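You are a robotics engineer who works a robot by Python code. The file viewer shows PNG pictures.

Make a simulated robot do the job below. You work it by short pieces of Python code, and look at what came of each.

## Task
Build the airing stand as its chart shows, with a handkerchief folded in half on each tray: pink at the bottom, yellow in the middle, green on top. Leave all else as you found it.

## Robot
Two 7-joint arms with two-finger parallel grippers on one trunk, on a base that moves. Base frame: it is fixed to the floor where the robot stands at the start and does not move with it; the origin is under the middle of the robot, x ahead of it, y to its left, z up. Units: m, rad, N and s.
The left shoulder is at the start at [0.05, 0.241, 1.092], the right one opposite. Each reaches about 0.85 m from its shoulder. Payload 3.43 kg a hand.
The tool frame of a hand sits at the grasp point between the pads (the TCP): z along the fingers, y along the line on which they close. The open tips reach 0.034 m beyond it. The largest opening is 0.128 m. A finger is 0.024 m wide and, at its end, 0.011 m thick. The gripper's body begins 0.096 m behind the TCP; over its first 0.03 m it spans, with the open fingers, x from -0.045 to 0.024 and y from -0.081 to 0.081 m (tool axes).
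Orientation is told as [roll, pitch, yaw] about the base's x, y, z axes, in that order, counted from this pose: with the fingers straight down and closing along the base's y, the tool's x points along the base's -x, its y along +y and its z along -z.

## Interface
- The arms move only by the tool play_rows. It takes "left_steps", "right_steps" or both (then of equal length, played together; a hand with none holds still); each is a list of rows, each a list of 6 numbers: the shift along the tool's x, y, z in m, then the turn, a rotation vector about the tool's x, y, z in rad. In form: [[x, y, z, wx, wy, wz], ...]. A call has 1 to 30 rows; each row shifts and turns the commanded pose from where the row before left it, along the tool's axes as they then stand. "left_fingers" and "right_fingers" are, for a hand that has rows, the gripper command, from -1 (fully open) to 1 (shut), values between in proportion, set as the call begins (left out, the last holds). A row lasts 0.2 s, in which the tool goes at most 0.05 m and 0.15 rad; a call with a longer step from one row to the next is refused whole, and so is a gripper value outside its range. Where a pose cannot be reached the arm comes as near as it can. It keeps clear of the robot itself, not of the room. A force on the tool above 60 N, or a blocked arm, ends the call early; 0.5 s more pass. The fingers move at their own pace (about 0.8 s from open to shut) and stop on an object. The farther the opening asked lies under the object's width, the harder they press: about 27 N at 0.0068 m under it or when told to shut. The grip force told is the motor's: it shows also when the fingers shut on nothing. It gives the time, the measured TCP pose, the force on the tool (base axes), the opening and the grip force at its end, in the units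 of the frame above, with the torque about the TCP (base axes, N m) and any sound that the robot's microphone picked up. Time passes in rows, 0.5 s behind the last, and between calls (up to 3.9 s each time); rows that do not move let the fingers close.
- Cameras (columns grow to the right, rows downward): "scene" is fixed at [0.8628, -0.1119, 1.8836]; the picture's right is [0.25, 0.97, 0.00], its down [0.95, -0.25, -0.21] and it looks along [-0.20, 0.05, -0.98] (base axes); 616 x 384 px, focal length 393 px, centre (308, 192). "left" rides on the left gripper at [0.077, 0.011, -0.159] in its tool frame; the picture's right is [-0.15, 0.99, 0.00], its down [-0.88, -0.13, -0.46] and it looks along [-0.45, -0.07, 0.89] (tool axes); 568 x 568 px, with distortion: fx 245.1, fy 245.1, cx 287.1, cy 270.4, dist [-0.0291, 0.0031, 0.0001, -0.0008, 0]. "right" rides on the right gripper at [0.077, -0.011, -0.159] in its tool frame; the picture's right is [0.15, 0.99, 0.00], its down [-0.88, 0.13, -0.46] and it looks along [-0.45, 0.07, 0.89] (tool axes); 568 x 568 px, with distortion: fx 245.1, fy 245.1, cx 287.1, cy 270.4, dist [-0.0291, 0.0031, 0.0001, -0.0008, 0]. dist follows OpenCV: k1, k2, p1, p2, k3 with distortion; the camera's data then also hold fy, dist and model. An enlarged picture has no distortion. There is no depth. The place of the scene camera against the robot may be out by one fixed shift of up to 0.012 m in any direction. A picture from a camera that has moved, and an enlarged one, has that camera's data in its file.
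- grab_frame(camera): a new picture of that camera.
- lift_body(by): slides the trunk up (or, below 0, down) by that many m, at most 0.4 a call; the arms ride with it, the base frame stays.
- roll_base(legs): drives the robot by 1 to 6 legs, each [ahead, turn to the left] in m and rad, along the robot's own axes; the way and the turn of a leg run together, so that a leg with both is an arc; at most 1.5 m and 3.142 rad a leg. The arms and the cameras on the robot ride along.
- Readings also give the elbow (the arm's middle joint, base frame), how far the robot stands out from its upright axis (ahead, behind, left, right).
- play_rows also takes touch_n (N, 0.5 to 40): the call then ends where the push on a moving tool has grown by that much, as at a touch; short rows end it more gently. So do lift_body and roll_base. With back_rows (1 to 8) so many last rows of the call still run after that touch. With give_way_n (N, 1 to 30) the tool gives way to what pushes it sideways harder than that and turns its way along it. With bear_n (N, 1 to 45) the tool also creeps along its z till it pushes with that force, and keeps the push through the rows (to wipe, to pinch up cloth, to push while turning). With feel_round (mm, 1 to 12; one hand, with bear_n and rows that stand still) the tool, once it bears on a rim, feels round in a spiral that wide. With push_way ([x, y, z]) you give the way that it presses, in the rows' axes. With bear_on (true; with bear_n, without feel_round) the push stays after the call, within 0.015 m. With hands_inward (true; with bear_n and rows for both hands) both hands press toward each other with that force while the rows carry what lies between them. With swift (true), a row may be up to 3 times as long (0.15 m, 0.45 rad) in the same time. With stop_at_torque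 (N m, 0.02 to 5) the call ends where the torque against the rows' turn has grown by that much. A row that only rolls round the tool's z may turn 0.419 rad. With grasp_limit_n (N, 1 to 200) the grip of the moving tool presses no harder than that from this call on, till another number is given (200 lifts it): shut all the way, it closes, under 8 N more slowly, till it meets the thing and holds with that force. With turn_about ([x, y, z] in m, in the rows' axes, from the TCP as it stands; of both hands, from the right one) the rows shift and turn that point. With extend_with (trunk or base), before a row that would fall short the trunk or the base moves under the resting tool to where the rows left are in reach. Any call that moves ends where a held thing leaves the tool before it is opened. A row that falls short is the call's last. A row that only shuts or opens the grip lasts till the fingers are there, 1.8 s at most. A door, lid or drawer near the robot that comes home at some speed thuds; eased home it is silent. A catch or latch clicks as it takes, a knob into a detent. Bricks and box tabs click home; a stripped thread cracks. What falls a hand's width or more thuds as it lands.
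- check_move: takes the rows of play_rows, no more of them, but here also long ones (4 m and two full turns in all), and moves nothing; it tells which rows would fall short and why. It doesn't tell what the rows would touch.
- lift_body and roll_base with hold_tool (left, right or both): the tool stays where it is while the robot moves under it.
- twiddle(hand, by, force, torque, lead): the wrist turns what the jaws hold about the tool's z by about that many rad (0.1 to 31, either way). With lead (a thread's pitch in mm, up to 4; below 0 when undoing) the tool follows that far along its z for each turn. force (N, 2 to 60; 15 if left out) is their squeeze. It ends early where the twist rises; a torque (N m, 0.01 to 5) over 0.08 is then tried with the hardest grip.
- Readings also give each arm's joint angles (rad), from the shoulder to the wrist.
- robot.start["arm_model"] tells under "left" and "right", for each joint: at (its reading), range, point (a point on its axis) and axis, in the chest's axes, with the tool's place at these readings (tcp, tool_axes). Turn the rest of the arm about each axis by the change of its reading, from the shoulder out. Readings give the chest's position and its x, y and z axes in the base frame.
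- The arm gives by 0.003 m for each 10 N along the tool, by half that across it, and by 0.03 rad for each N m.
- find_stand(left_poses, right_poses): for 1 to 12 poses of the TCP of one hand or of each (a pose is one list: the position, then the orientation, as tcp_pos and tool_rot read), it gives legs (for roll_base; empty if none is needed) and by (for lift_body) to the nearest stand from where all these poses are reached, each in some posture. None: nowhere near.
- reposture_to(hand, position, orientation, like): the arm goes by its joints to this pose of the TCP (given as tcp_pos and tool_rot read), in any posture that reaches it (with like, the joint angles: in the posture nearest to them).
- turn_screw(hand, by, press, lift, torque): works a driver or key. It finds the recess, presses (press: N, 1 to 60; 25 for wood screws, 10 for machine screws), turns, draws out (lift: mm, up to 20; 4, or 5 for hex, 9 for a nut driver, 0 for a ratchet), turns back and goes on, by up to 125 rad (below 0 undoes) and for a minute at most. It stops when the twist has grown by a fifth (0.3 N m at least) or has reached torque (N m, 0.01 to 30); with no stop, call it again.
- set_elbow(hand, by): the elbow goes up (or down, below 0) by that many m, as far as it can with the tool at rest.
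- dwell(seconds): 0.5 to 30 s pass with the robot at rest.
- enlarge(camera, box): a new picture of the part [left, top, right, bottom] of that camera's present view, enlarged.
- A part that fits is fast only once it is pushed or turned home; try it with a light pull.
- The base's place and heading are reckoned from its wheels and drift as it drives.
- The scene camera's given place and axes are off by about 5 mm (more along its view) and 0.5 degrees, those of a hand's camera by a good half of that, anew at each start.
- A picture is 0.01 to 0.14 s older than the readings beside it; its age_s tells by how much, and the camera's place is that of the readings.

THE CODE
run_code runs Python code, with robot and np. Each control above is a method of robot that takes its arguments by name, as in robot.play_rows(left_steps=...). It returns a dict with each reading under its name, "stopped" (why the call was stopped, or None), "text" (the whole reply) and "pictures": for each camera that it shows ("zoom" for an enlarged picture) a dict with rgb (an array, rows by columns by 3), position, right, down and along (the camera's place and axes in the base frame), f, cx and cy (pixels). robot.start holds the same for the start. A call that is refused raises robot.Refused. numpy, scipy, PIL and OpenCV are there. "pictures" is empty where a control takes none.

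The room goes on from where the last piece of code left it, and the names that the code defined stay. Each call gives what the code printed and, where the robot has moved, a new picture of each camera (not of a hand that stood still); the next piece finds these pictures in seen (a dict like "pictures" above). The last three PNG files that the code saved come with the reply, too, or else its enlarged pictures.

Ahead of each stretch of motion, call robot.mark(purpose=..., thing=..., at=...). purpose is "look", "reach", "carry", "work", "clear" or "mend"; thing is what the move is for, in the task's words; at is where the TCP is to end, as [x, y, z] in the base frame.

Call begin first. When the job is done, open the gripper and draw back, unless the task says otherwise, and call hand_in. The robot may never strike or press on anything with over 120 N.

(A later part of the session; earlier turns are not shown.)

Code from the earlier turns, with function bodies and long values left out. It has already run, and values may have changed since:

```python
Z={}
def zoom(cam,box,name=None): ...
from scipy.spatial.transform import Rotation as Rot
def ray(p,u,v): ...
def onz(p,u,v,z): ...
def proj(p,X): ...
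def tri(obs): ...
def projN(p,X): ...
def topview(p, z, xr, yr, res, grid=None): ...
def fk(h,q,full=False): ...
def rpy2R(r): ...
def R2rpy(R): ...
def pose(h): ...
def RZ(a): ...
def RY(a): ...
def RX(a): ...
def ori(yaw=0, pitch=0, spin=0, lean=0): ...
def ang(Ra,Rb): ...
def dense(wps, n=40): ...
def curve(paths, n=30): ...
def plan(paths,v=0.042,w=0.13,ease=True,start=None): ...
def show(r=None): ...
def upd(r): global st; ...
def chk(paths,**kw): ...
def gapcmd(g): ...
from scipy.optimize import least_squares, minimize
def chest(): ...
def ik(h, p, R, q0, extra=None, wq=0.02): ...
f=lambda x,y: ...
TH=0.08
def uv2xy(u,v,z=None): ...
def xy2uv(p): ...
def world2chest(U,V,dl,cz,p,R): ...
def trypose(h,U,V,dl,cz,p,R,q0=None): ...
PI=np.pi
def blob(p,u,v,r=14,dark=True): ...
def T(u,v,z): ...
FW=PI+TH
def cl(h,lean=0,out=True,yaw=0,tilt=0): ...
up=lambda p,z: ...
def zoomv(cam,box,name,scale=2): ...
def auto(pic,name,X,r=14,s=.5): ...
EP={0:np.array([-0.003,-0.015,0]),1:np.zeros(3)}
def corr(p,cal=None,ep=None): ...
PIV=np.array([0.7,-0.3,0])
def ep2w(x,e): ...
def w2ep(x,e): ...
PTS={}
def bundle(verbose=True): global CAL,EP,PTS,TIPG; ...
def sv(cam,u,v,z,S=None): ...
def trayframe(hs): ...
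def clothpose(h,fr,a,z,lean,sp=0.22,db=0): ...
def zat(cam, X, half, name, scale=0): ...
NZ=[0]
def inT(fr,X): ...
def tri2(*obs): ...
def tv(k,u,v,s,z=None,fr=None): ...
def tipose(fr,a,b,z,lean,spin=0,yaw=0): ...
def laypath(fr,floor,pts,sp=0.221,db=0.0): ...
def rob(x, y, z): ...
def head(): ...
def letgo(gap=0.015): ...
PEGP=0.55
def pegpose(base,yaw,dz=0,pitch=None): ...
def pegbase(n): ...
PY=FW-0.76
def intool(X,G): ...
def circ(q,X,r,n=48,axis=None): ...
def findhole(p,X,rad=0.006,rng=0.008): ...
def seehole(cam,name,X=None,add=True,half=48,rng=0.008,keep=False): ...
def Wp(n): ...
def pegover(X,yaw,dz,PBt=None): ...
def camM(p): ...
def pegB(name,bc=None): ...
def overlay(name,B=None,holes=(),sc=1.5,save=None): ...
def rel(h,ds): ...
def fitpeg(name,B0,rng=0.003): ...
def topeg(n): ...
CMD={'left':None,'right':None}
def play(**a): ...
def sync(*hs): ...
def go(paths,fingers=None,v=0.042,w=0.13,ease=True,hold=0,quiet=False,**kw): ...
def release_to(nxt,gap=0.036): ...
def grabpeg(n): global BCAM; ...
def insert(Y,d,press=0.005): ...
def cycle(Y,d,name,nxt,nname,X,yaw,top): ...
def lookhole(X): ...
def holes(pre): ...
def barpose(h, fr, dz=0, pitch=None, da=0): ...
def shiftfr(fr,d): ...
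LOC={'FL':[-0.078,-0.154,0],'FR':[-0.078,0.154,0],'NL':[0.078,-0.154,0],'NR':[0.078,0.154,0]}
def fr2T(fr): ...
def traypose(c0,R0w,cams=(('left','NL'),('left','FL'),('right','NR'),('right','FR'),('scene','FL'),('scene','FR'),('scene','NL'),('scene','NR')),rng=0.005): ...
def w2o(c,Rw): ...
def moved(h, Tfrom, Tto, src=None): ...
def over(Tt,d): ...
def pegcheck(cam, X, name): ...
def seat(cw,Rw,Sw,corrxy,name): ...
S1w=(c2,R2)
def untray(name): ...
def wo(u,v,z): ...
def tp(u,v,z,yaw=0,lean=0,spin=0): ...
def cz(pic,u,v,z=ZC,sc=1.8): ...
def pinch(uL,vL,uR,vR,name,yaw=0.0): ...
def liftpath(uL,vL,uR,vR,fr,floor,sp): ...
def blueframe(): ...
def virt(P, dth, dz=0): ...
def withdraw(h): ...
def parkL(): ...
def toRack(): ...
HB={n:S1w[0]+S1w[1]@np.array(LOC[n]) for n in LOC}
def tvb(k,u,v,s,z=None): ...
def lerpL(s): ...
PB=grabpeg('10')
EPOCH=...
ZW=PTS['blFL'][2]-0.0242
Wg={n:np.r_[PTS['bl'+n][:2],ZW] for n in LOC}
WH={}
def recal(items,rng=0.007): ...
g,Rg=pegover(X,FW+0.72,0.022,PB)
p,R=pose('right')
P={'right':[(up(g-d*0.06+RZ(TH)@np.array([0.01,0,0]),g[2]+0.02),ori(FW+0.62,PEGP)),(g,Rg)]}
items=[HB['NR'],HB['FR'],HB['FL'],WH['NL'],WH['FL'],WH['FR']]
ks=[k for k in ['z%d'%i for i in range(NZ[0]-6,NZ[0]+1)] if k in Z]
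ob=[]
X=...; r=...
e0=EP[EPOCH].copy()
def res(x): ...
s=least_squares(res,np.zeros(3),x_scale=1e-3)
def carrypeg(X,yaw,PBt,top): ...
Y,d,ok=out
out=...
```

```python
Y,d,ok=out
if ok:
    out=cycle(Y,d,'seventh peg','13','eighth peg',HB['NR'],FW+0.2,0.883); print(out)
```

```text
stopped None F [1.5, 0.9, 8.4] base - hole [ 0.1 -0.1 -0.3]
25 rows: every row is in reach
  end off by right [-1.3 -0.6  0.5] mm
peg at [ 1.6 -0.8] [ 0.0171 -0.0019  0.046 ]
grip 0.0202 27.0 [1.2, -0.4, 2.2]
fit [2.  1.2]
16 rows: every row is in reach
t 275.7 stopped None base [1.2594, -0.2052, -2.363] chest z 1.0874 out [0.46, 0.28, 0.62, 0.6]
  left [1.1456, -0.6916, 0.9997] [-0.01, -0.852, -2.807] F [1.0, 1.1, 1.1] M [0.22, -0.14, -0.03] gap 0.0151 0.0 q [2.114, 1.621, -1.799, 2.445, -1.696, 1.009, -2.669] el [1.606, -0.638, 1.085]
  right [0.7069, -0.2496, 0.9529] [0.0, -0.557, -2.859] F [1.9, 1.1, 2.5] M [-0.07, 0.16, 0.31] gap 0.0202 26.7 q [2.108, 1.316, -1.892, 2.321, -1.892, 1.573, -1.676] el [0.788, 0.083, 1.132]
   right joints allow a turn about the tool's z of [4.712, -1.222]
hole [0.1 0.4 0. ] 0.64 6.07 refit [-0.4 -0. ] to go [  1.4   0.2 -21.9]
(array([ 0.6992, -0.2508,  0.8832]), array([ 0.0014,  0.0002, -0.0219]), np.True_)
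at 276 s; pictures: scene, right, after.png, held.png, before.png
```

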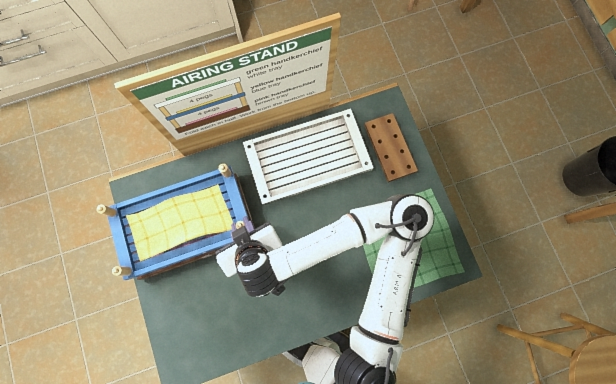

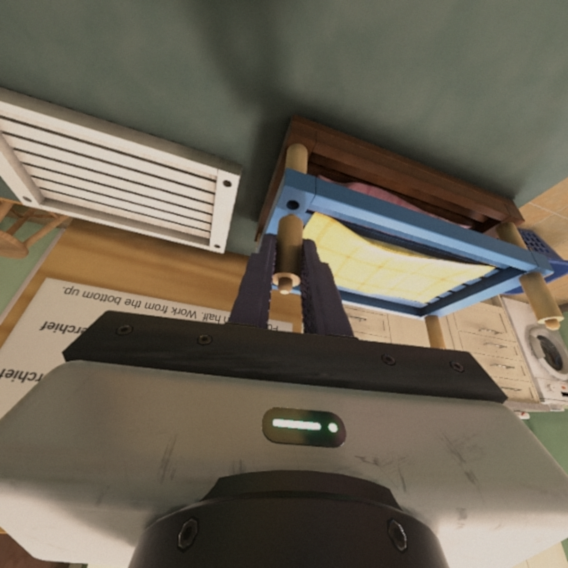

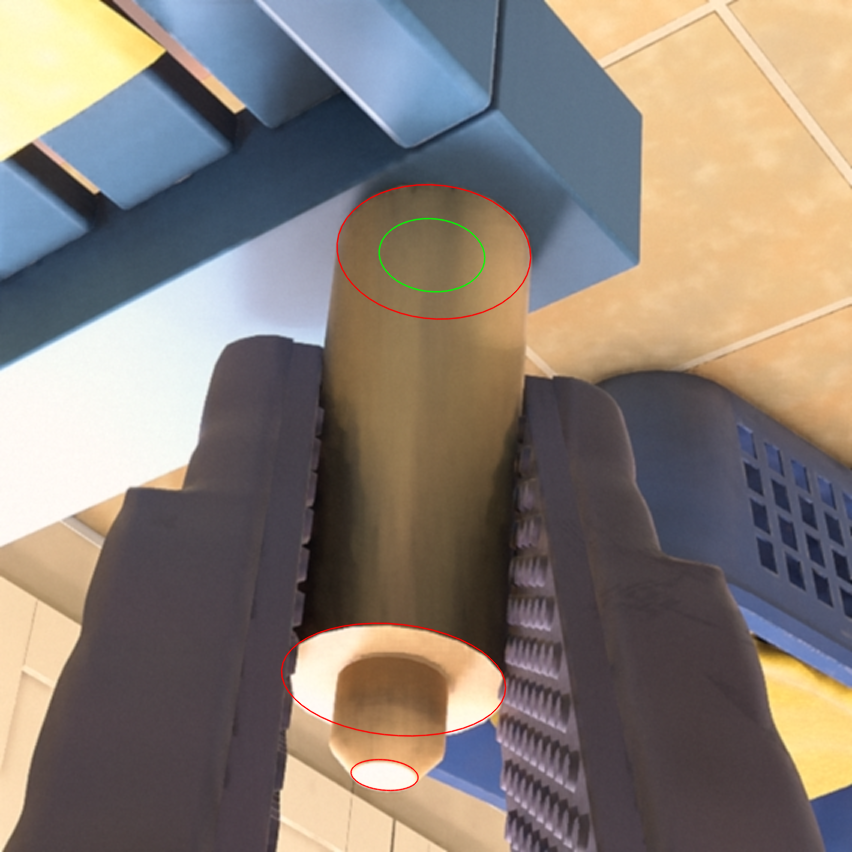

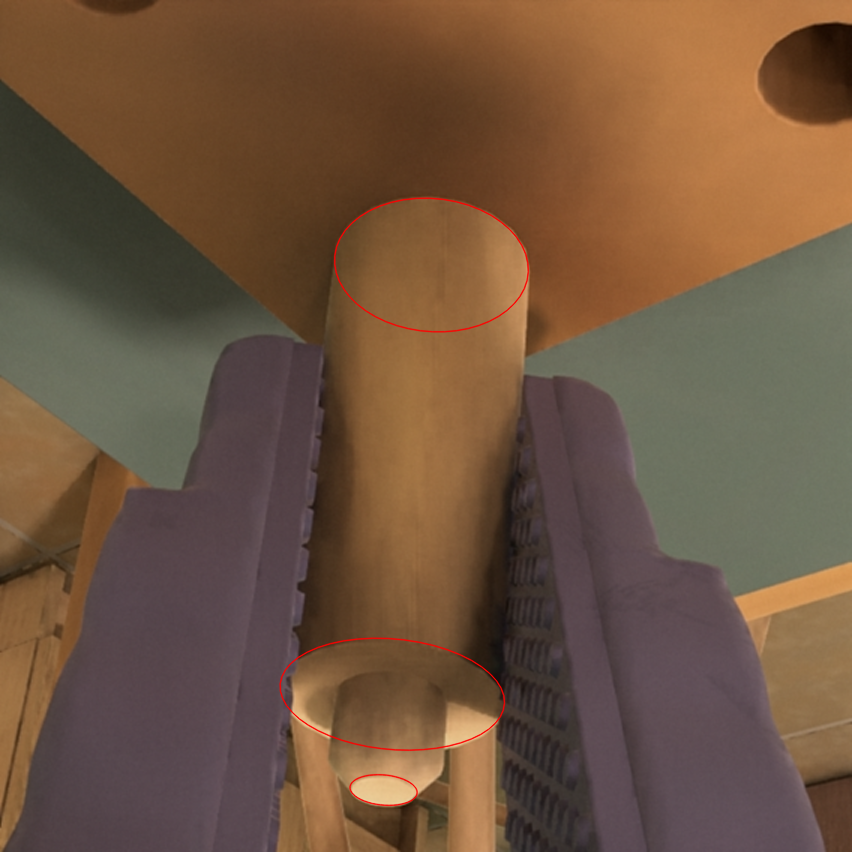

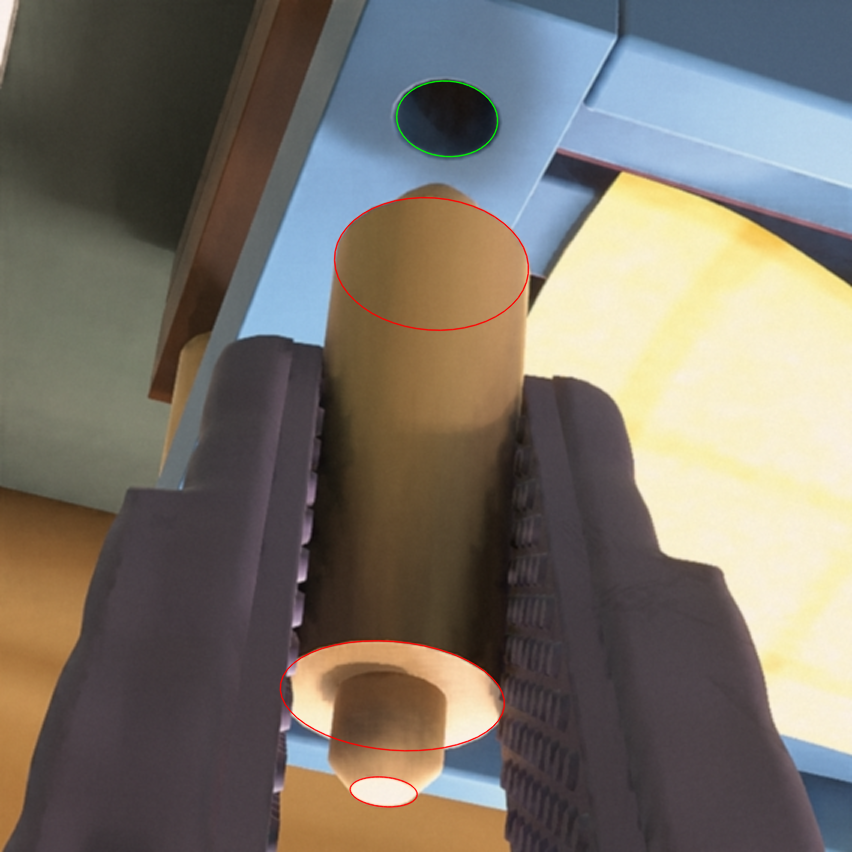

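```python
Y,d,ok=out
if ok:
    print(cycle(Y,d,'eighth peg',None,None,None,None,None))
zat('scene',pose('right')[0]-pose('right')[1][:,2]*0.12,50,'gs',2)
zat('left',ep2w(pose('right')[0]-pose('right')[1][:,2]*0.10,EP[EPOCH]),70,'gl',2)
```

```text
stopped None F [0.4, 0.8, 8.0] base - hole [-0.3 -0.7 -0.6]
True
at 277 s; pictures: scene, right, after.png, gs.png
```

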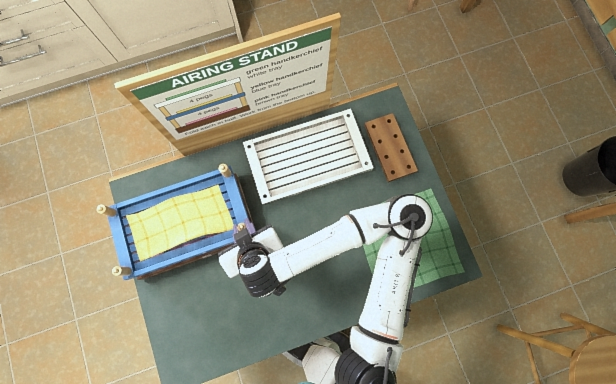

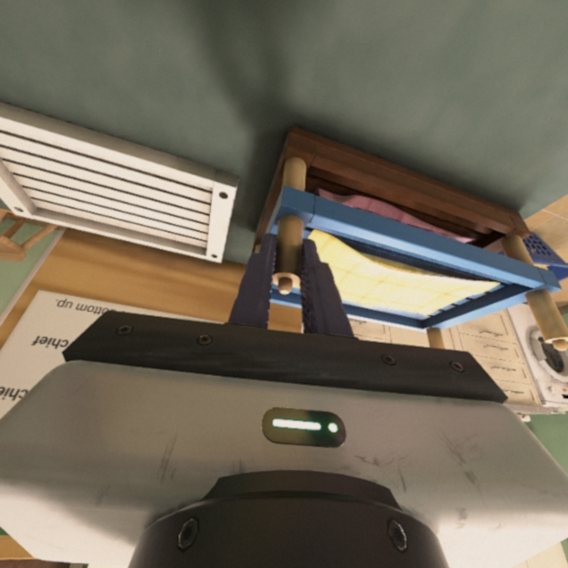

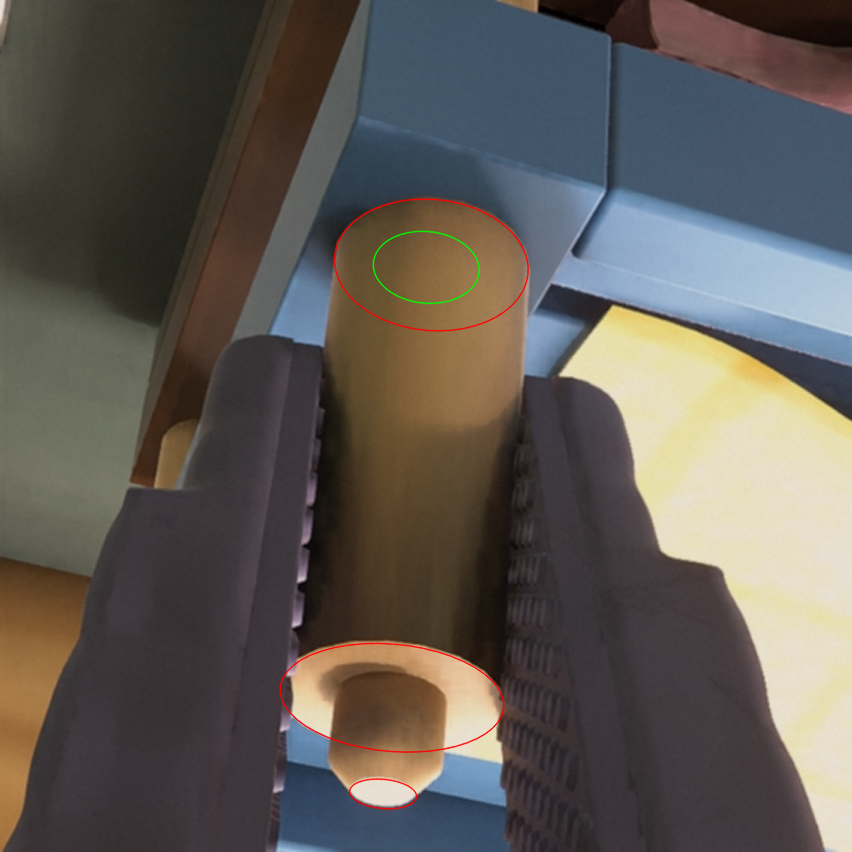

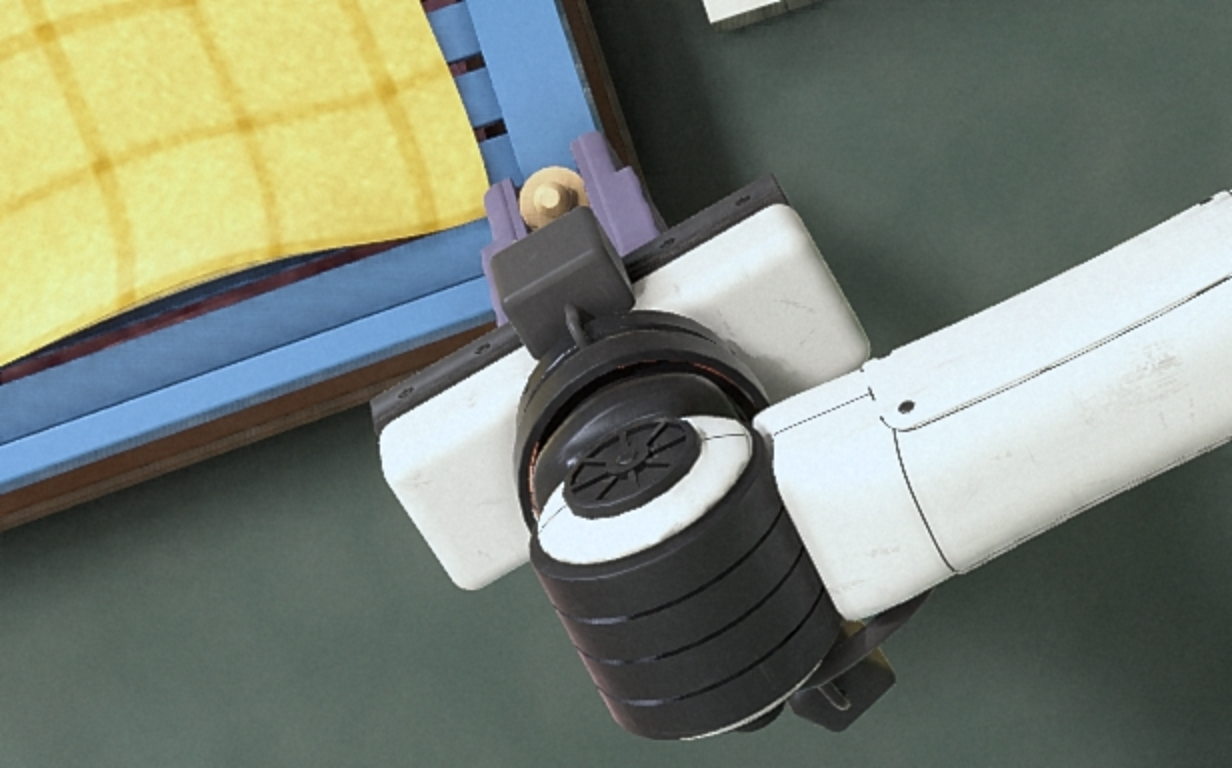

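```python
WT=trayframe([w2ep(WH[n],EP[EPOCH]) for n in ['FL','FR','NL','NR']])
Ww=fr2T(trayframe([WH[n] for n in ['FL','FR','NL','NR']]))
S2w=(S1w[0]+[0,0,0.0802],S1w[1])
print(xy2uv(Ww[0]),xy2uv(S2w[0]))
PEGS=[HB[n] for n in LOC]
def bodyclear(p,R):
    # least gaps between the gripper's housing and the blue tray / the pegs (world frame)
    pts=np.array([[x,y,-s] for x in np.linspace(-0.025,0.025,6) for y in np.linspace(-0.082,0.082,42) for s in np.linspace(0.096,0.165,15)])
    W=np.array([ep2w(q,EP[EPOCH]) for q in p+pts@R.T])
    L=(W-S1w[0])@S1w[1]
    d=np.maximum(np.abs(L-[0,0,-0.012])-[0.096,0.169,0.012],0); tray=np.linalg.norm(d,axis=1).min()
    pg=[]
    for X in PEGS:
        dr=np.maximum(np.linalg.norm(W[:,:2]-X[:2],axis=1)-0.011,0); dz=np.maximum(W[:,2]-0.950,0); pg.append(np.hypot(dr,dz).min())
    return round(tray*1000,1),np.round(np.array(pg)*1000)
for th,da in [(0.68,0),(0.45,0.03),(0.4,0.035),(0.35,0.035),(0.3,0.04),(0.2,0.045)]:
    print(th,da,bodyclear(*barpose('left',WT,0,th,da)))
St=trayframe([w2ep(S2w[0]+S2w[1]@np.array(LOC[n]),EP[EPOCH]) for n in ['FL','FR','NL','NR']])
for dl in [-4,-10,-16]:
    dth=(FW+np.radians(dl)-2*PI)-head()
    for dz in [0.0]:
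        P={'left':[barpose('left',WT,0.2,0.35,0.035),barpose('left',WT,0.0,0.35,0.035),barpose('left',WT,0.21,0.35,0.035),barpose('left',St,0.03,0.35,0.035),barpose('left',St,-0.004,0.35,0.035)],
           'right':[barpose('right',WT,0.1,0.68,-0.035),barpose('right',WT,0.0,0.68,-0.035),barpose('right',WT,0.21,0.68,-0.035),barpose('right',St,0.03,0.68,-0.035),barpose('right',St,-0.004,0.68,-0.035)]}
        print(dl,dz,end=' '); chk(virt(P,dth,dz),v=0.05)
```

```text
[ 0.5102 -0.0828  0.7844] [ 0.6019 -0.4618  0.9632]
0.68 0 (np.float64(0.0), array([290.,  33., 286.,  19.]))
0.45 0.03 (np.float64(1.1), array([290.,  33., 287.,  26.]))
0.4 0.035 (np.float64(4.3), array([290.,  31., 288.,  30.]))
0.35 0.035 (np.float64(7.3), array([289.,  25., 290.,  39.]))
0.3 0.04 (np.float64(10.0), array([289.,  23., 290.,  44.]))
0.2 0.045 (np.float64(14.5), array([288.,  14., 294.,  59.]))
-4 0.0 27 rows: left hand would fall short: row 9, 10, 18 (row 9: the arm is stretched; short by 0.012 m and 0.052 rad; another posture of the arm reaches the last pose; with extend_with the robot looks for a place from which the rows are in reach)
right hand would fall short: row 18 (row 18: joint 7 at its end (1 is at the shoulder); short by 0.021 m and 0.017 rad; another posture of the arm reaches the last pose; with extend_with the robot looks for a place from which the rows are in reach)
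-10 0.0 27 rows: left hand would fall short: row 18 (row 18: the arm is stretched; short by 0.021 m and 0.0 rad; another posture of the arm reaches the last pose; with extend_with the robot looks for a place from which the rows are in reach)
right hand would fall short: row 9, 10, 17, 26 (row 9: joint 7 at its end (1 is at the shoulder); short by 0.005 m and 0.017 rad; another posture of the arm reaches the last pose; with extend_with the robot looks for a place from which the rows are in reach)
-16 0.0 28 rows: right hand would fall short: row 10, 11, 18, 19, 25, 26, 27 (row 10: joint 7 at its end (1 is at the shoulder); short by 0.026 m and 0.105 rad; no clear posture reaches the last pose from here; it does with the base 0.1 m ahead and 0.0 to the left; it does with the tool turned by [-0.227, -0.035, 0.122] rad about the base axes; with extend_with the robot looks for a place from which the rows are in reach)
at 277 s; pictures: scene
```

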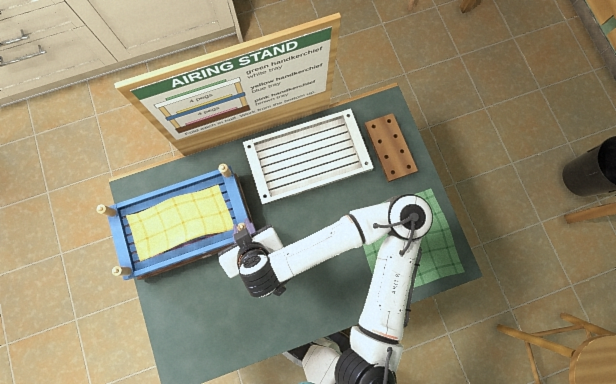

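```python
def rawchk(P,v=0.05):
    rows=plan(P,v=v,w=0.15); n=len(next(iter(rows.values())))
    if n>30: rows=plan(P,v=v*n/27,w=0.15*n/27)
    r=robot.check_move(**{h+'_steps':rows[h] for h in rows}); 
    import re
    return re.sub(r'; (another|no clear|it does|with extend|the last)[^\n]*','',r['text']).replace('\n',' | ')
def traypath(h,th,da):
    A=WT[1]; B=WT[2]
    f1=shiftfr(WT,A*0.005); f2=shiftfr(WT,A*0.07); f3=shiftfr(St,St[1]*0.01+St[2]*0.1)
    return [barpose(h,shiftfr(WT,A*0.10),0.2,th,da),barpose(h,f1,0.085,th,da),barpose(h,WT,0.0,th,da),barpose(h,f1,0.085,th,da),barpose(h,f2,0.215,th,da),barpose(h,f3,0.04,th,da),barpose(h,St,0.03,th,da),barpose(h,St,-0.004,th,da)]
for dl in [-4,-7,-10]:
    dth=(FW+np.radians(dl)-2*PI)-head()
    for dz in [0,-0.04]:
        for th,da in [(0.3,0.045),(0.35,0.045)]:
            print('L',dl,dz,th,da,rawchk(virt({'left':traypath('left',th,da)},dth,dz)))
        for th,da in [(0.68,-0.035),(0.68,-0.015),(0.55,-0.02),(0.8,-0.035)]:
            print('R',dl,dz,th,da,rawchk(virt({'right':traypath('right',th,da)},dth,dz)))
```

```text
L -4 0 0.3 0.045 left hand would fall short: row 10, 11, 14 (row 10: the arm would meet the robot's body; short by 0.028 m and 0.0 rad
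L -4 0 0.35 0.045 left hand would fall short: row 11, 12, 14 (row 11: the arm would meet the robot's body; short by 0.026 m and 0.0 rad
R -4 0 0.68 -0.035 every row is in reach
R -4 0 0.68 -0.015 every row is in reach
R -4 0 0.55 -0.02 right hand would fall short: row 9, 10, 11 (row 9: joint 7 at its end (1 is at the shoulder); short by 0.011 m and 0.0 rad
R -4 0 0.8 -0.035 every row is in reach
L -4 -0.04 0.3 0.045 left hand would fall short: row 9, 10, 15 (row 9: the arm would meet the robot's body; short by 0.005 m and 0.0 rad
L -4 -0.04 0.35 0.045 left hand would fall short: row 10, 11, 14, 15 (row 10: the arm would meet the robot's body; short by 0.011 m and 0.0 rad
R -4 -0.04 0.68 -0.035 every row is in reach
R -4 -0.04 0.68 -0.015 every row is in reach
R -4 -0.04 0.55 -0.02 right hand would fall short: row 9 (row 9: joint 7 at its end (1 is at the shoulder); short by 0.016 m and 0.0 rad
R -4 -0.04 0.8 -0.035 every row is in reach
L -7 0 0.3 0.045 left hand would fall short: row 12 (row 12: the arm is stretched; short by 0.036 m and 0.0 rad
L -7 0 0.35 0.045 every row is in reach
R -7 0 0.68 -0.035 right hand would fall short: row 10, 11 (row 10: joint 7 at its end (1 is at the shoulder); short by 0.013 m and 0.0 rad
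R -7 0 0.68 -0.015 every row is in reach
R -7 0 0.55 -0.02 right hand would fall short: row 9, 10 (row 9: joint 7 at its end (1 is at the shoulder); short by 0.033 m and 0.0 rad
R -7 0 0.8 -0.035 every row is in reach
L -7 -0.04 0.3 0.045 left hand would fall short: row 10, 11, 14 (row 10: the arm would meet the robot's body; short by 0.005 m and 0.0 rad
L -7 -0.04 0.35 0.045 every row is in reach
R -7 -0.04 0.68 -0.035 right hand would fall short: row 10, 12 (row 10: joint 7 at its end (1 is at the shoulder); short by 0.005 m and 0.0 rad
R -7 -0.04 0.68 -0.015 every row is in reach
R -7 -0.04 0.55 -0.02 right hand would fall short: row 9, 10 (row 9: joint 7 at its end (1 is at the shoulder); short by 0.038 m and 0.0 rad
R -7 -0.04 0.8 -0.035 every row is in reach
L -10 0 0.3 0.045 every row is in reach
L -10 0 0.35 0.045 every row is in reach
R -10 0 0.68 -0.035 right hand would fall short: row 10, 11, 12 (row 10: joint 7 at its end (1 is at the shoulder); short by 0.029 m and 0.0 rad
R -10 0 0.68 -0.015 right hand would fall short: row 11 (row 11: joint 7 at its end (1 is at the shoulder); short by 0.005 m and 0.0 rad
R -10 0 0.55 -0.02 right hand would fall short: row 9, 10 (row 9: joint 7 at its end (1 is at the shoulder); short by 0.047 m and 0.0 rad
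R -10 0 0.8 -0.035 every row is in reach
L -10 -0.04 0.3 0.045 every row is in reach
L -10 -0.04 0.35 0.045 every row is in reach
R -10 -0.04 0.68 -0.035 right hand would fall short: row 10, 12 (row 10: joint 7 at its end (1 is at the shoulder); short by 0.029 m and 0.0 rad
R -10 -0.04 0.68 -0.015 every row is in reach
R -10 -0.04 0.55 -0.02 right hand would fall short: row 9, 10 (row 9: joint 7 at its end (1 is at the shoulder); short by 0.032 m and 0.0 rad
R -10 -0.04 0.8 -0.035 every row is in reach
at 277 s; pictures: scene
```

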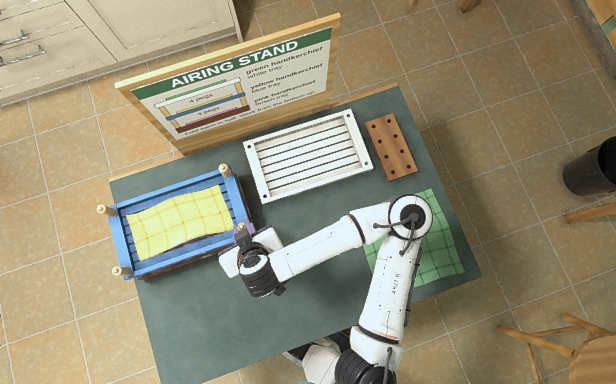

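```python
robot.mark(purpose='clear',thing='eighth peg',at=list(pose('right')[0]-pose('right')[1][:,2]*0.065+[0,0,0.035]))
P={'right':release_to([],gap=0.042)}
if CMD['right'] is None: sync('right')
go(P,quiet=True)
WT=trayframe([w2ep(WH[n],EP[EPOCH]) for n in ['FL','FR','NL','NR']])
robot.mark(purpose='reach',thing='white tray',at=list(barpose('right',WT,0,0.8,-0.035)[0]))
upd(robot.roll_base(legs=[[0,(FW+np.radians(-10)-2*PI)-head()]])); show(); sync()
EP[6]=EP[5].copy(); EPOCH=6
recal([('right',WH['NL']),('right',WH['FL']),('right',WH['FR']),('right',WH['NR']),('left',WH['NL']),('left',WH['FL']),('left',WH['FR']),('left',WH['NR'])],rng=0.008)
zoomv('scene',[85,150,275,290],'ys',2)
```

```text
t 282.3 stopped None base [1.2617, -0.2074, 3.036] chest z 1.0874 out [0.46, 0.28, 0.62, 0.59]
  left [0.8115, -0.4244, 0.9995] [-0.01, -0.852, 2.592] F [1.1, 0.1, 0.5] M [0.07, -0.12, -0.13] gap 0.0151 0.0 q [2.11, 1.621, -1.798, 2.445, -1.698, 1.009, -2.667] el [1.1441, -0.748, 1.086]
  right [0.9042, 0.1734, 1.0208] [0.0, -0.557, 2.541] F [0.3, -0.8, 2.2] M [0.21, -0.13, 0.23] gap 0.0422 0.1 q [2.22, 1.274, -1.716, 2.346, -1.665, 1.758, -1.656] el [1.18, 0.339, 1.151]
  right [ 0.432 -0.237  0.784] [-0.7  0.3] 0.5 5.88 True
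  right [0.433 0.071 0.784] [1.6 1. ] 0.42 5.76 True
  right [0.588 0.071 0.784] [1.2 0.7] 0.47 5.9 True
  left [ 0.588 -0.237  0.784] [-7.5 -4.9] 0.1 5.56 False
  left [ 0.432 -0.237  0.784] [ 5.6 -7.4] 0.04 6.22 False
  left [0.433 0.071 0.784] [-0.2  2.5] 0.25 5.91 False
  left [0.588 0.071 0.784] [0.6 1.5] 0.27 5.84 False
  epoch change [-0.0001 -0.0002  0.0024] rms 0.38
at 282 s; pictures: scene, right, left, ys.png
```

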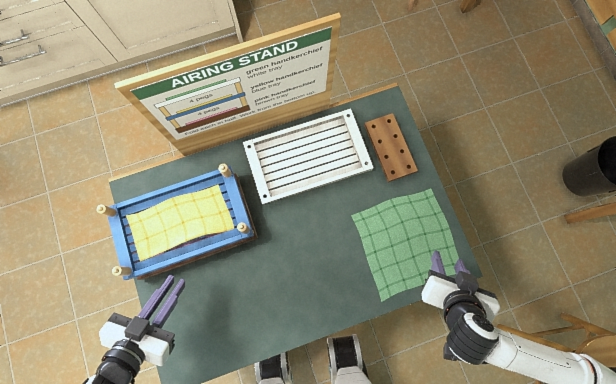

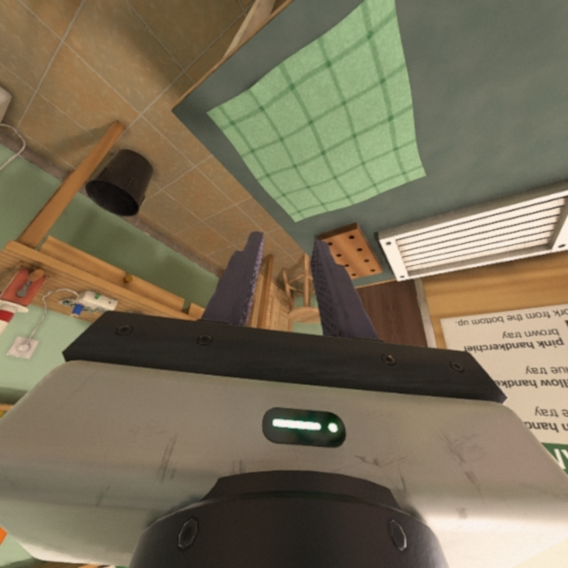

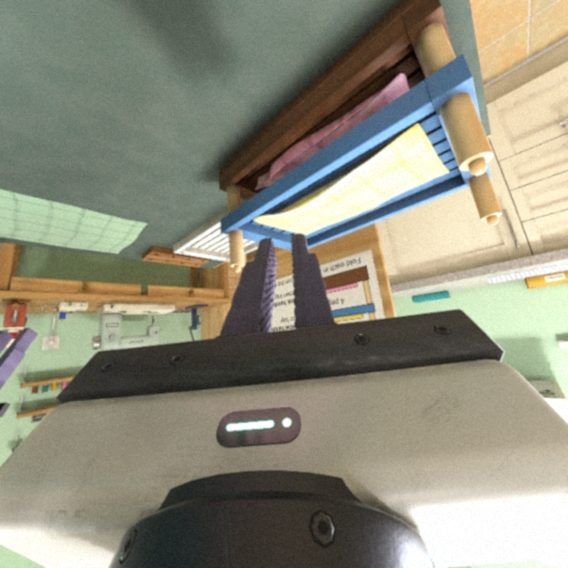

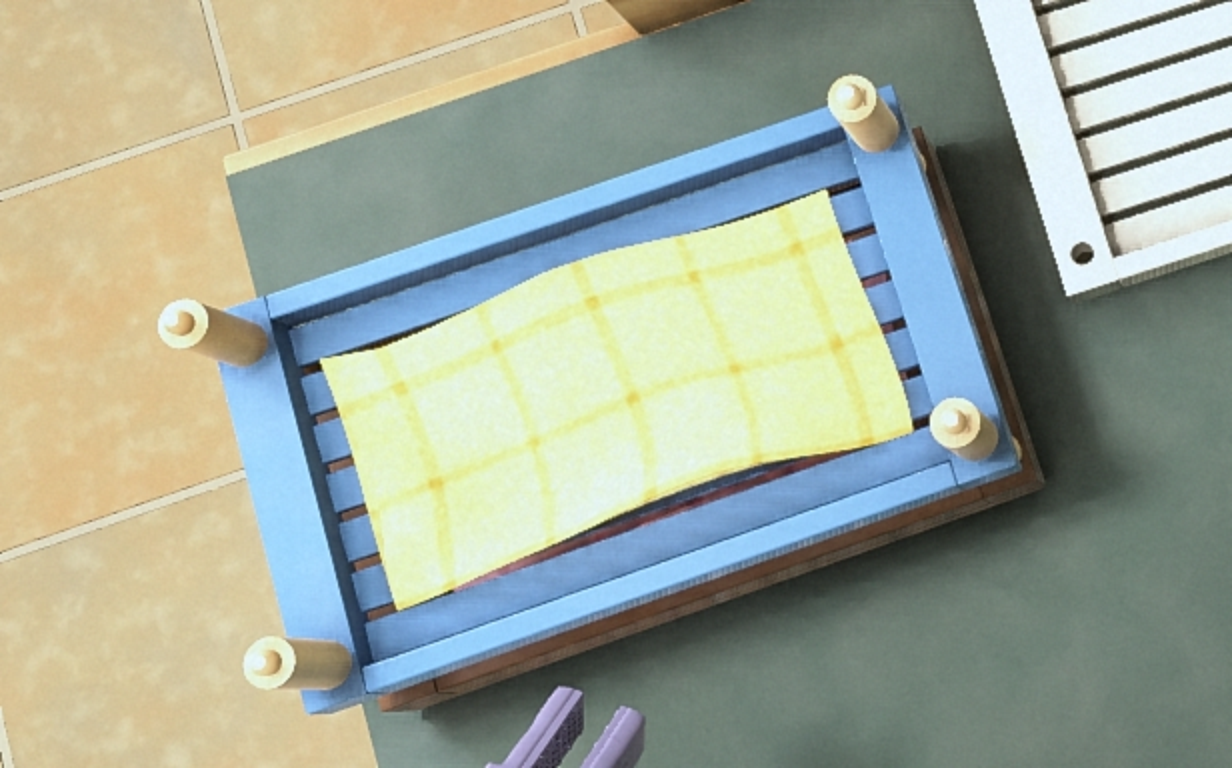

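```python
def whiteframe(): return trayframe([w2ep(WH[n],EP[EPOCH]) for n in ['FL','FR','NL','NR']])
WT=whiteframe()
def handpts(gap=0.042,h='left'):
    b=[[x,y,-s] for x in np.linspace(-0.025,0.025,5) for y in np.linspace(-0.082,0.082,28) for s in np.linspace(0.096,0.165,10)]
    f=[[x,sg*(gap/2+t*(0.011 if s<-0.014 else 0.018+0.005*(s+0.014)/0.11)),-s] for x in (-0.012,0,0.012) for sg in (-1,1) for t in (0,0.5,1) for s in np.linspace(-0.034,0.096,27)]
    c=[[0.077+x,(0.011 if h=='left' else -0.011)+y,-0.159+z] for x in (-0.022,0,0.022) for y in (-0.024,0,0.024) for z in (-0.03,-0.01,0.012)]
    return np.array(b+f+c)
def standclear(p,R,pts,top=None):
    e=EP[EPOCH]; W=(p+pts@R.T-PIV)@RZ(e[2]).T+PIV+[e[0],e[1],0]
    L=(W-S1w[0])@S1w[1]
    tray=np.linalg.norm(np.maximum(np.abs(L-[0,0,-0.012])-[0.096,0.169,0.012],0),axis=1).min()
    pg=min(np.hypot(np.maximum(np.linalg.norm(W[:,:2]-X[:2],axis=1)-0.011,0),np.maximum(W[:,2]-0.950,0)).min() for X in PEGS)
    return tray,pg
def pathclear(P,h,pts,**kw):
    rows=plan(P,start={k:CMD[k] for k in P if CMD[k] is not None},**kw)[h]; p,R=CMD[h] or pose(h); o=[]
    for r in rows:
        for k in range(2):
            p=p+R@np.array(r[:3])/2; R=R@Rot.from_rotvec(np.array(r[3:])/2).as_matrix(); o.append(standclear(p,R,pts))
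    o=np.array(o)*1000; print(h,'tray',o[1::2,0].round(),'\n pegs',o[1::2,1].round(),'min',o.min(0).round(1))
THL,DAL,THR,DAR=0.3,0.045,0.8,-0.035
A,B=WT[1],WT[2]
P={'left':[(wo(0.715,-0.31,1.04),ori(FW-0.25,0.55)),barpose('left',shiftfr(WT,A*0.045+B*0.008),0.165,0.36,DAL),barpose('left',shiftfr(WT,A*0.005+B*0.002),0.075,THL,DAL)],
   'right':[(wo(0.74,0.085,0.99),ori(FW-0.35,0.68)),barpose('right',shiftfr(WT,A*0.11),0.115,0.78,DAR),barpose('right',shiftfr(WT,A*0.035),0.05,THR,DAR)]}
pathclear(P,'left',handpts())
r=chk(P)
G={'left':[barpose('left',WT,0,THL,DAL)],'right':[barpose('right',WT,0,THR,DAR)]}
chk({h:P[h]+G[h] for h in P}); pathclear({h:P[h]+G[h] for h in P},'left',handpts())
```

```text
left tray [102. 112. 118. 120. 120. 118. 108.  92.  75.  55.  34.  20.  16.] 
 pegs [128. 117.  95.  77.  63.  52.  41.  40.  56.  58.  46.  34.  28.] min [15.8 28.1]
13 rows: every row is in reach
14 rows: every row is in reach
left tray [103. 113. 119. 120. 120. 115. 101.  83.  63.  39.  22.  14.  11.   6.] 
 pegs [129. 115.  91.  73.  60.  48.  37.  49.  63.  47.  33.  27.  21.  20.] min [ 6.2 20.2]
at 282 s; pictures: scene
```

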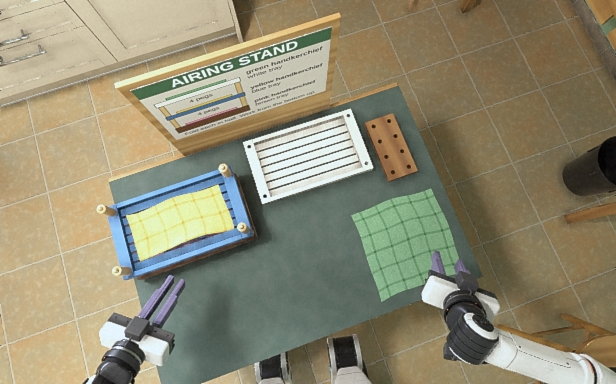

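```python
robot.mark(purpose='reach',thing='white tray',at=list(G['right'][0][0]))
go(P,fingers={'left':gapcmd(0.042)},v=0.036)
recal([('right',WH['NL']),('right',WH['FL']),('right',WH['FR']),('right',WH['NR']),('left',WH['NL']),('left',WH['FL']),('left',WH['FR']),('left',WH['NR'])],rng=0.006)
WT=whiteframe()
print(np.array(standclear(*barpose('left',WT,0,THL,DAL),handpts()))*1000)
zoomv('scene',[190,110,320,260],'ys',2)
```

```text
t 285.5 stopped None base [1.2617, -0.2074, 3.036] chest z 1.087 out [0.81, 0.28, 0.29, 0.44]
  left [0.5772, -0.1897, 0.8834] [0.0, -0.298, -3.063] F [0.8, -1.1, 2.2] M [0.21, -0.1, -0.18] gap 0.042 0.1 q [1.681, -0.052, -1.808, 0.588, -1.529, 1.326, -2.3] el [0.883, -0.37, 1.116]
  right [0.5208, 0.1126, 0.8548] [0.005, -0.801, -3.065] F [1.6, -0.5, 2.5] M [0.34, -0.04, 0.16] gap 0.0422 0.0 q [1.546, 0.513, -1.784, 0.967, -1.775, 0.613, -2.698] el [0.974, 0.205, 1.076]
   left joints allow a turn about the tool's z of [0.698, -5.236]
   right joints allow a turn about the tool's z of [5.934, -0.349]
  right [ 0.432 -0.237  0.784] [-2.  -2.6] 0.47 5.94 True
  right [0.433 0.071 0.784] [-2.  -0.1] 0.49 6.0 True
  right [0.588 0.071 0.784] [-1.4  0. ] 0.64 6.15 True
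  left [ 0.588 -0.237  0.784] [-0.   0.8] 0.67 6.06 True
  left [ 0.432 -0.237  0.784] [-0.2  0.9] 0.56 5.97 True
  left [0.433 0.071 0.784] [-0.7  1.3] 0.44 5.97 True
  epoch change [-0.     -0.0008 -0.0021] rms 1.03
[10.0074 23.2157]
at 285 s; pictures: scene, right, left, ys.png
```

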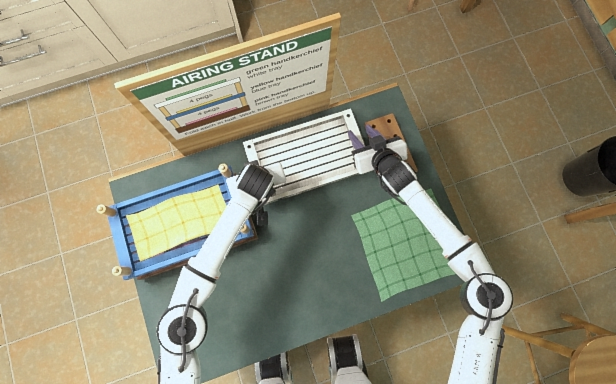

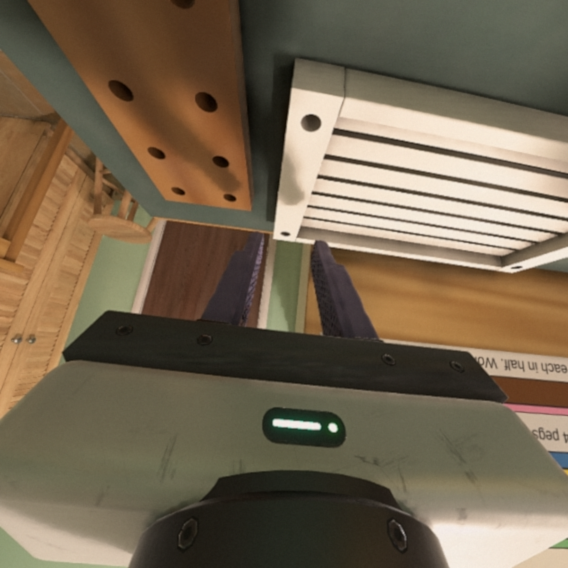

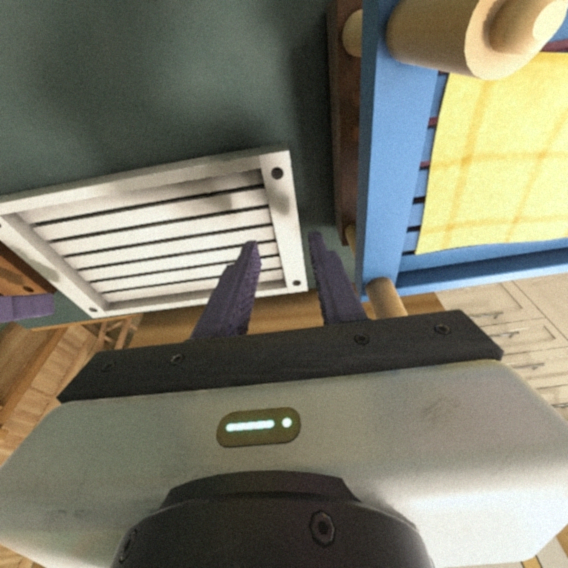

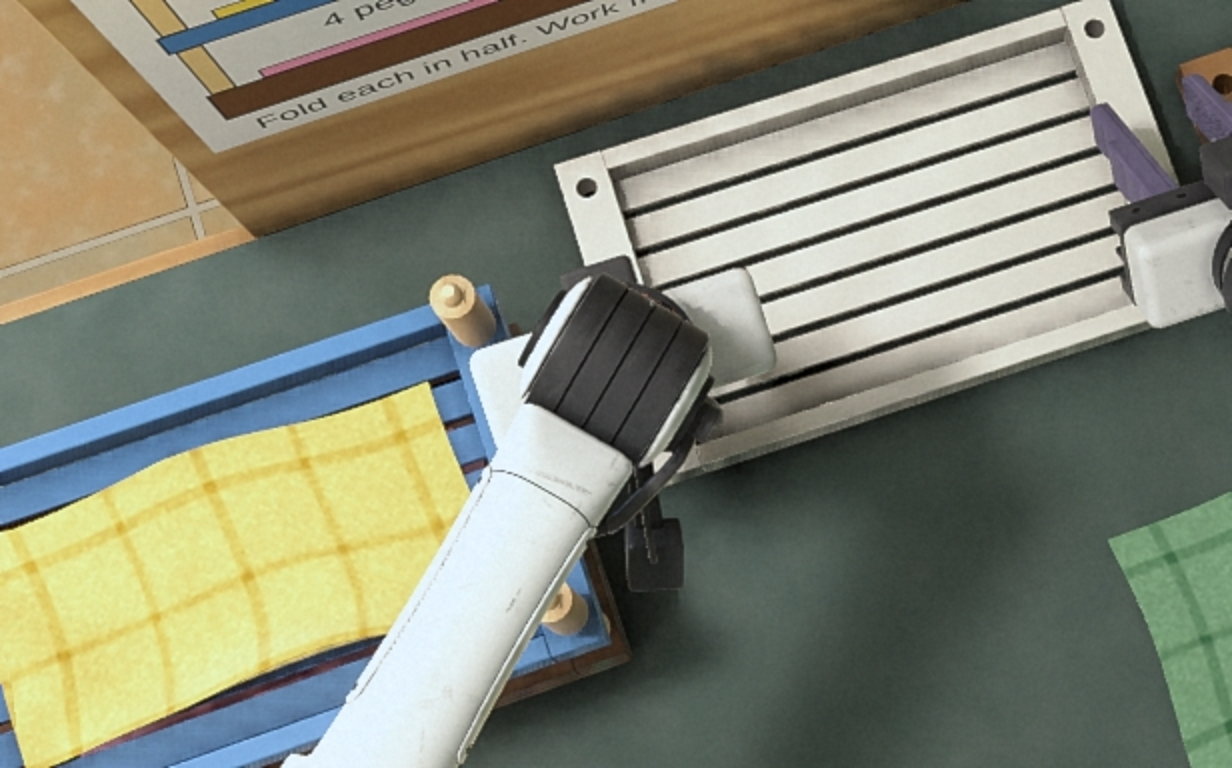

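```python
G={'left':[barpose('left',shiftfr(WT,WT[1]*0.001),0.03,THL,DAL),barpose('left',WT,0,THL,DAL)],'right':[barpose('right',shiftfr(WT,WT[1]*0.011),0.02,THR,DAR),barpose('right',WT,0,THR,DAR)]}
r=chk(G)
if 'every row' in r['text']:
    robot.mark(purpose='reach',thing='white tray',at=list(G['right'][-1][0]))
    go(G,v=0.012,touch_n=10)
    for h in ['left','right']:
        p,R=pose(h); print(h,inT(WT,p+R@[0.012,0,0.034])-[0,0,WT[0][2]])
    print(np.array(standclear(*pose('left'),handpts()))*1000)
    zoomv('left',[200,160,380,340],'gl',1.5); zoomv('right',[200,160,380,340],'gr',1.5)
```

```text
3 rows: right hand would fall short: row 3 (row 3: joint 7 at its end (1 is at the shoulder); short by 0.003 m and 0.0 rad; another posture of the arm reaches the last pose; with extend_with the robot looks for a place from which the rows are in reach)
at 285 s; pictures: scene
```

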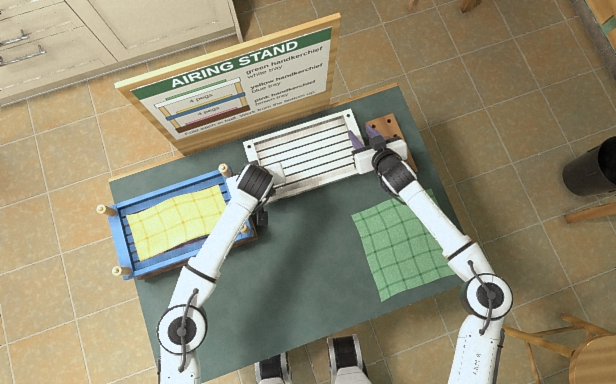

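```python
St=trayframe([w2ep(S2w[0]+S2w[1]@np.array(LOC[n]),EP[EPOCH]) for n in ['FL','FR','NL','NR']])
def tpath(h,th,da):
    A=WT[1]
    f1=shiftfr(WT,A*0.005); f2=shiftfr(WT,A*0.07); f3=shiftfr(St,St[1]*0.01+St[2]*0.1)
    return [barpose(h,shiftfr(WT,A*(0.011 if h=='right' else 0.001)),0.02,th,da),barpose(h,WT,-0.002,th,da),barpose(h,WT,0.02,th,da),barpose(h,f1,0.085,th,da),barpose(h,f2,0.215,th,da),barpose(h,f3,0.04,th,da),barpose(h,St,0.03,th,da),barpose(h,St,-0.004,th,da)]
for th,da in [(0.8,-0.035),(0.8,-0.028),(0.8,-0.02),(0.85,-0.035),(0.85,-0.028),(0.9,-0.035)]:
    print(th,da,rawchk({'right':tpath('right',th,da)},v=0.03),'|',rawchk({'right':tpath('right',th,da)[:4]},v=0.008))
print(rawchk({'left':tpath('left',THL,DAL)},v=0.03),'|',rawchk({'left':tpath('left',THL,DAL)[:4]},v=0.008))
```

```text
0.8 -0.035 right hand would fall short: row 18, 19, 20, 21, 22, 23, 24 (row 18: the arm would meet the other arm; short by 0.016 m and 0.0 rad | every row is in reach
0.8 -0.028 right hand would fall short: row 18, 19, 20, 21, 22, 23, 24 (row 18: the arm would meet the other arm; short by 0.014 m and 0.0 rad | every row is in reach
0.8 -0.02 right hand would fall short: row 18, 19, 20, 21, 22, 23, 24 (row 18: the arm would meet the other arm; short by 0.007 m and 0.0 rad | every row is in reach
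0.85 -0.035 right hand would fall short: row 18, 19, 20, 21, 22, 23, 24 (row 18: the arm would meet the other arm; short by 0.012 m and 0.0 rad | every row is in reach
0.85 -0.028 right hand would fall short: row 18, 19, 20, 21, 22, 23, 24 (row 18: the arm would meet the other arm; short by 0.009 m and 0.0 rad | every row is in reach
0.9 -0.035 right hand would fall short: row 18, 19, 20, 21, 22, 23, 24 (row 18: the arm would meet the other arm; short by 0.007 m and 0.0 rad | every row is in reach
every row is in reach | every row is in reach
at 285 s; pictures: scene
```

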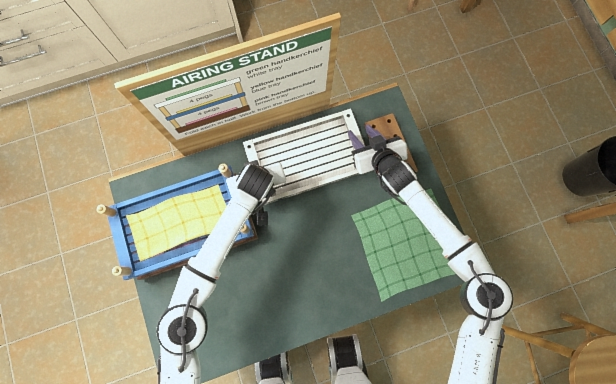

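```python
THR,DAR=0.83,-0.03
t1=rawchk({'left':tpath('left',THL,DAL),'right':tpath('right',THR,DAR)},v=0.03); print(t1)
G={'left':[barpose('left',shiftfr(WT,WT[1]*0.001),0.03,THL,DAL),barpose('left',WT,0,THL,DAL)],'right':[barpose('right',shiftfr(WT,WT[1]*0.011),0.02,THR,DAR),barpose('right',WT,0,THR,DAR)]}
t2=rawchk(G,v=0.012); print(t2)
if 'every row' in t1 and 'every row' in t2:
    robot.mark(purpose='reach',thing='white tray',at=list(G['right'][-1][0]))
    go(G,v=0.012,touch_n=10)
    for h in ['left','right']:
        p,R=pose(h); print(h,inT(WT,p+R@[0.012,0,0.034])-[0,0,WT[0][2]])
    print(np.array(standclear(*pose('left'),handpts()))*1000)
    zoomv('left',[200,160,380,340],'gl',1.5); zoomv('right',[200,160,380,340],'gr',1.5)
```

```text
every row is in reach
every row is in reach
t 289.1 stopped None base [1.2617, -0.2074, 3.036] chest z 1.087 out [0.84, 0.28, 0.3, 0.39]
  left [0.5718, -0.1923, 0.8085] [0.0, -0.3, -3.061] F [0.3, -1.0, 1.7] M [0.29, -0.17, -0.03] gap 0.042 0.1 q [1.546, -0.087, -1.84, 0.499, -1.567, 1.211, -2.321] el [0.884, -0.36, 1.074]
  right [0.4908, 0.111, 0.8037] [0.005, -0.827, -3.065] F [0.8, -0.7, 2.3] M [0.18, -0.25, 0.15] gap 0.0422 0.0 q [1.403, 0.342, -1.71, 0.628, -1.651, 0.506, -2.944] el [0.954, 0.157, 1.034]
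   left joints allow a turn about the tool's z of [0.698, -5.236]
   right joints allow a turn about the tool's z of [5.934, 0.0]
left [ 0.0468 -0.1541 -0.0119]
right [-0.0281  0.1546 -0.0126]
[ 9.5756 23.2488]
at 289 s; pictures: scene, right, left, gl.png, gr.png
```

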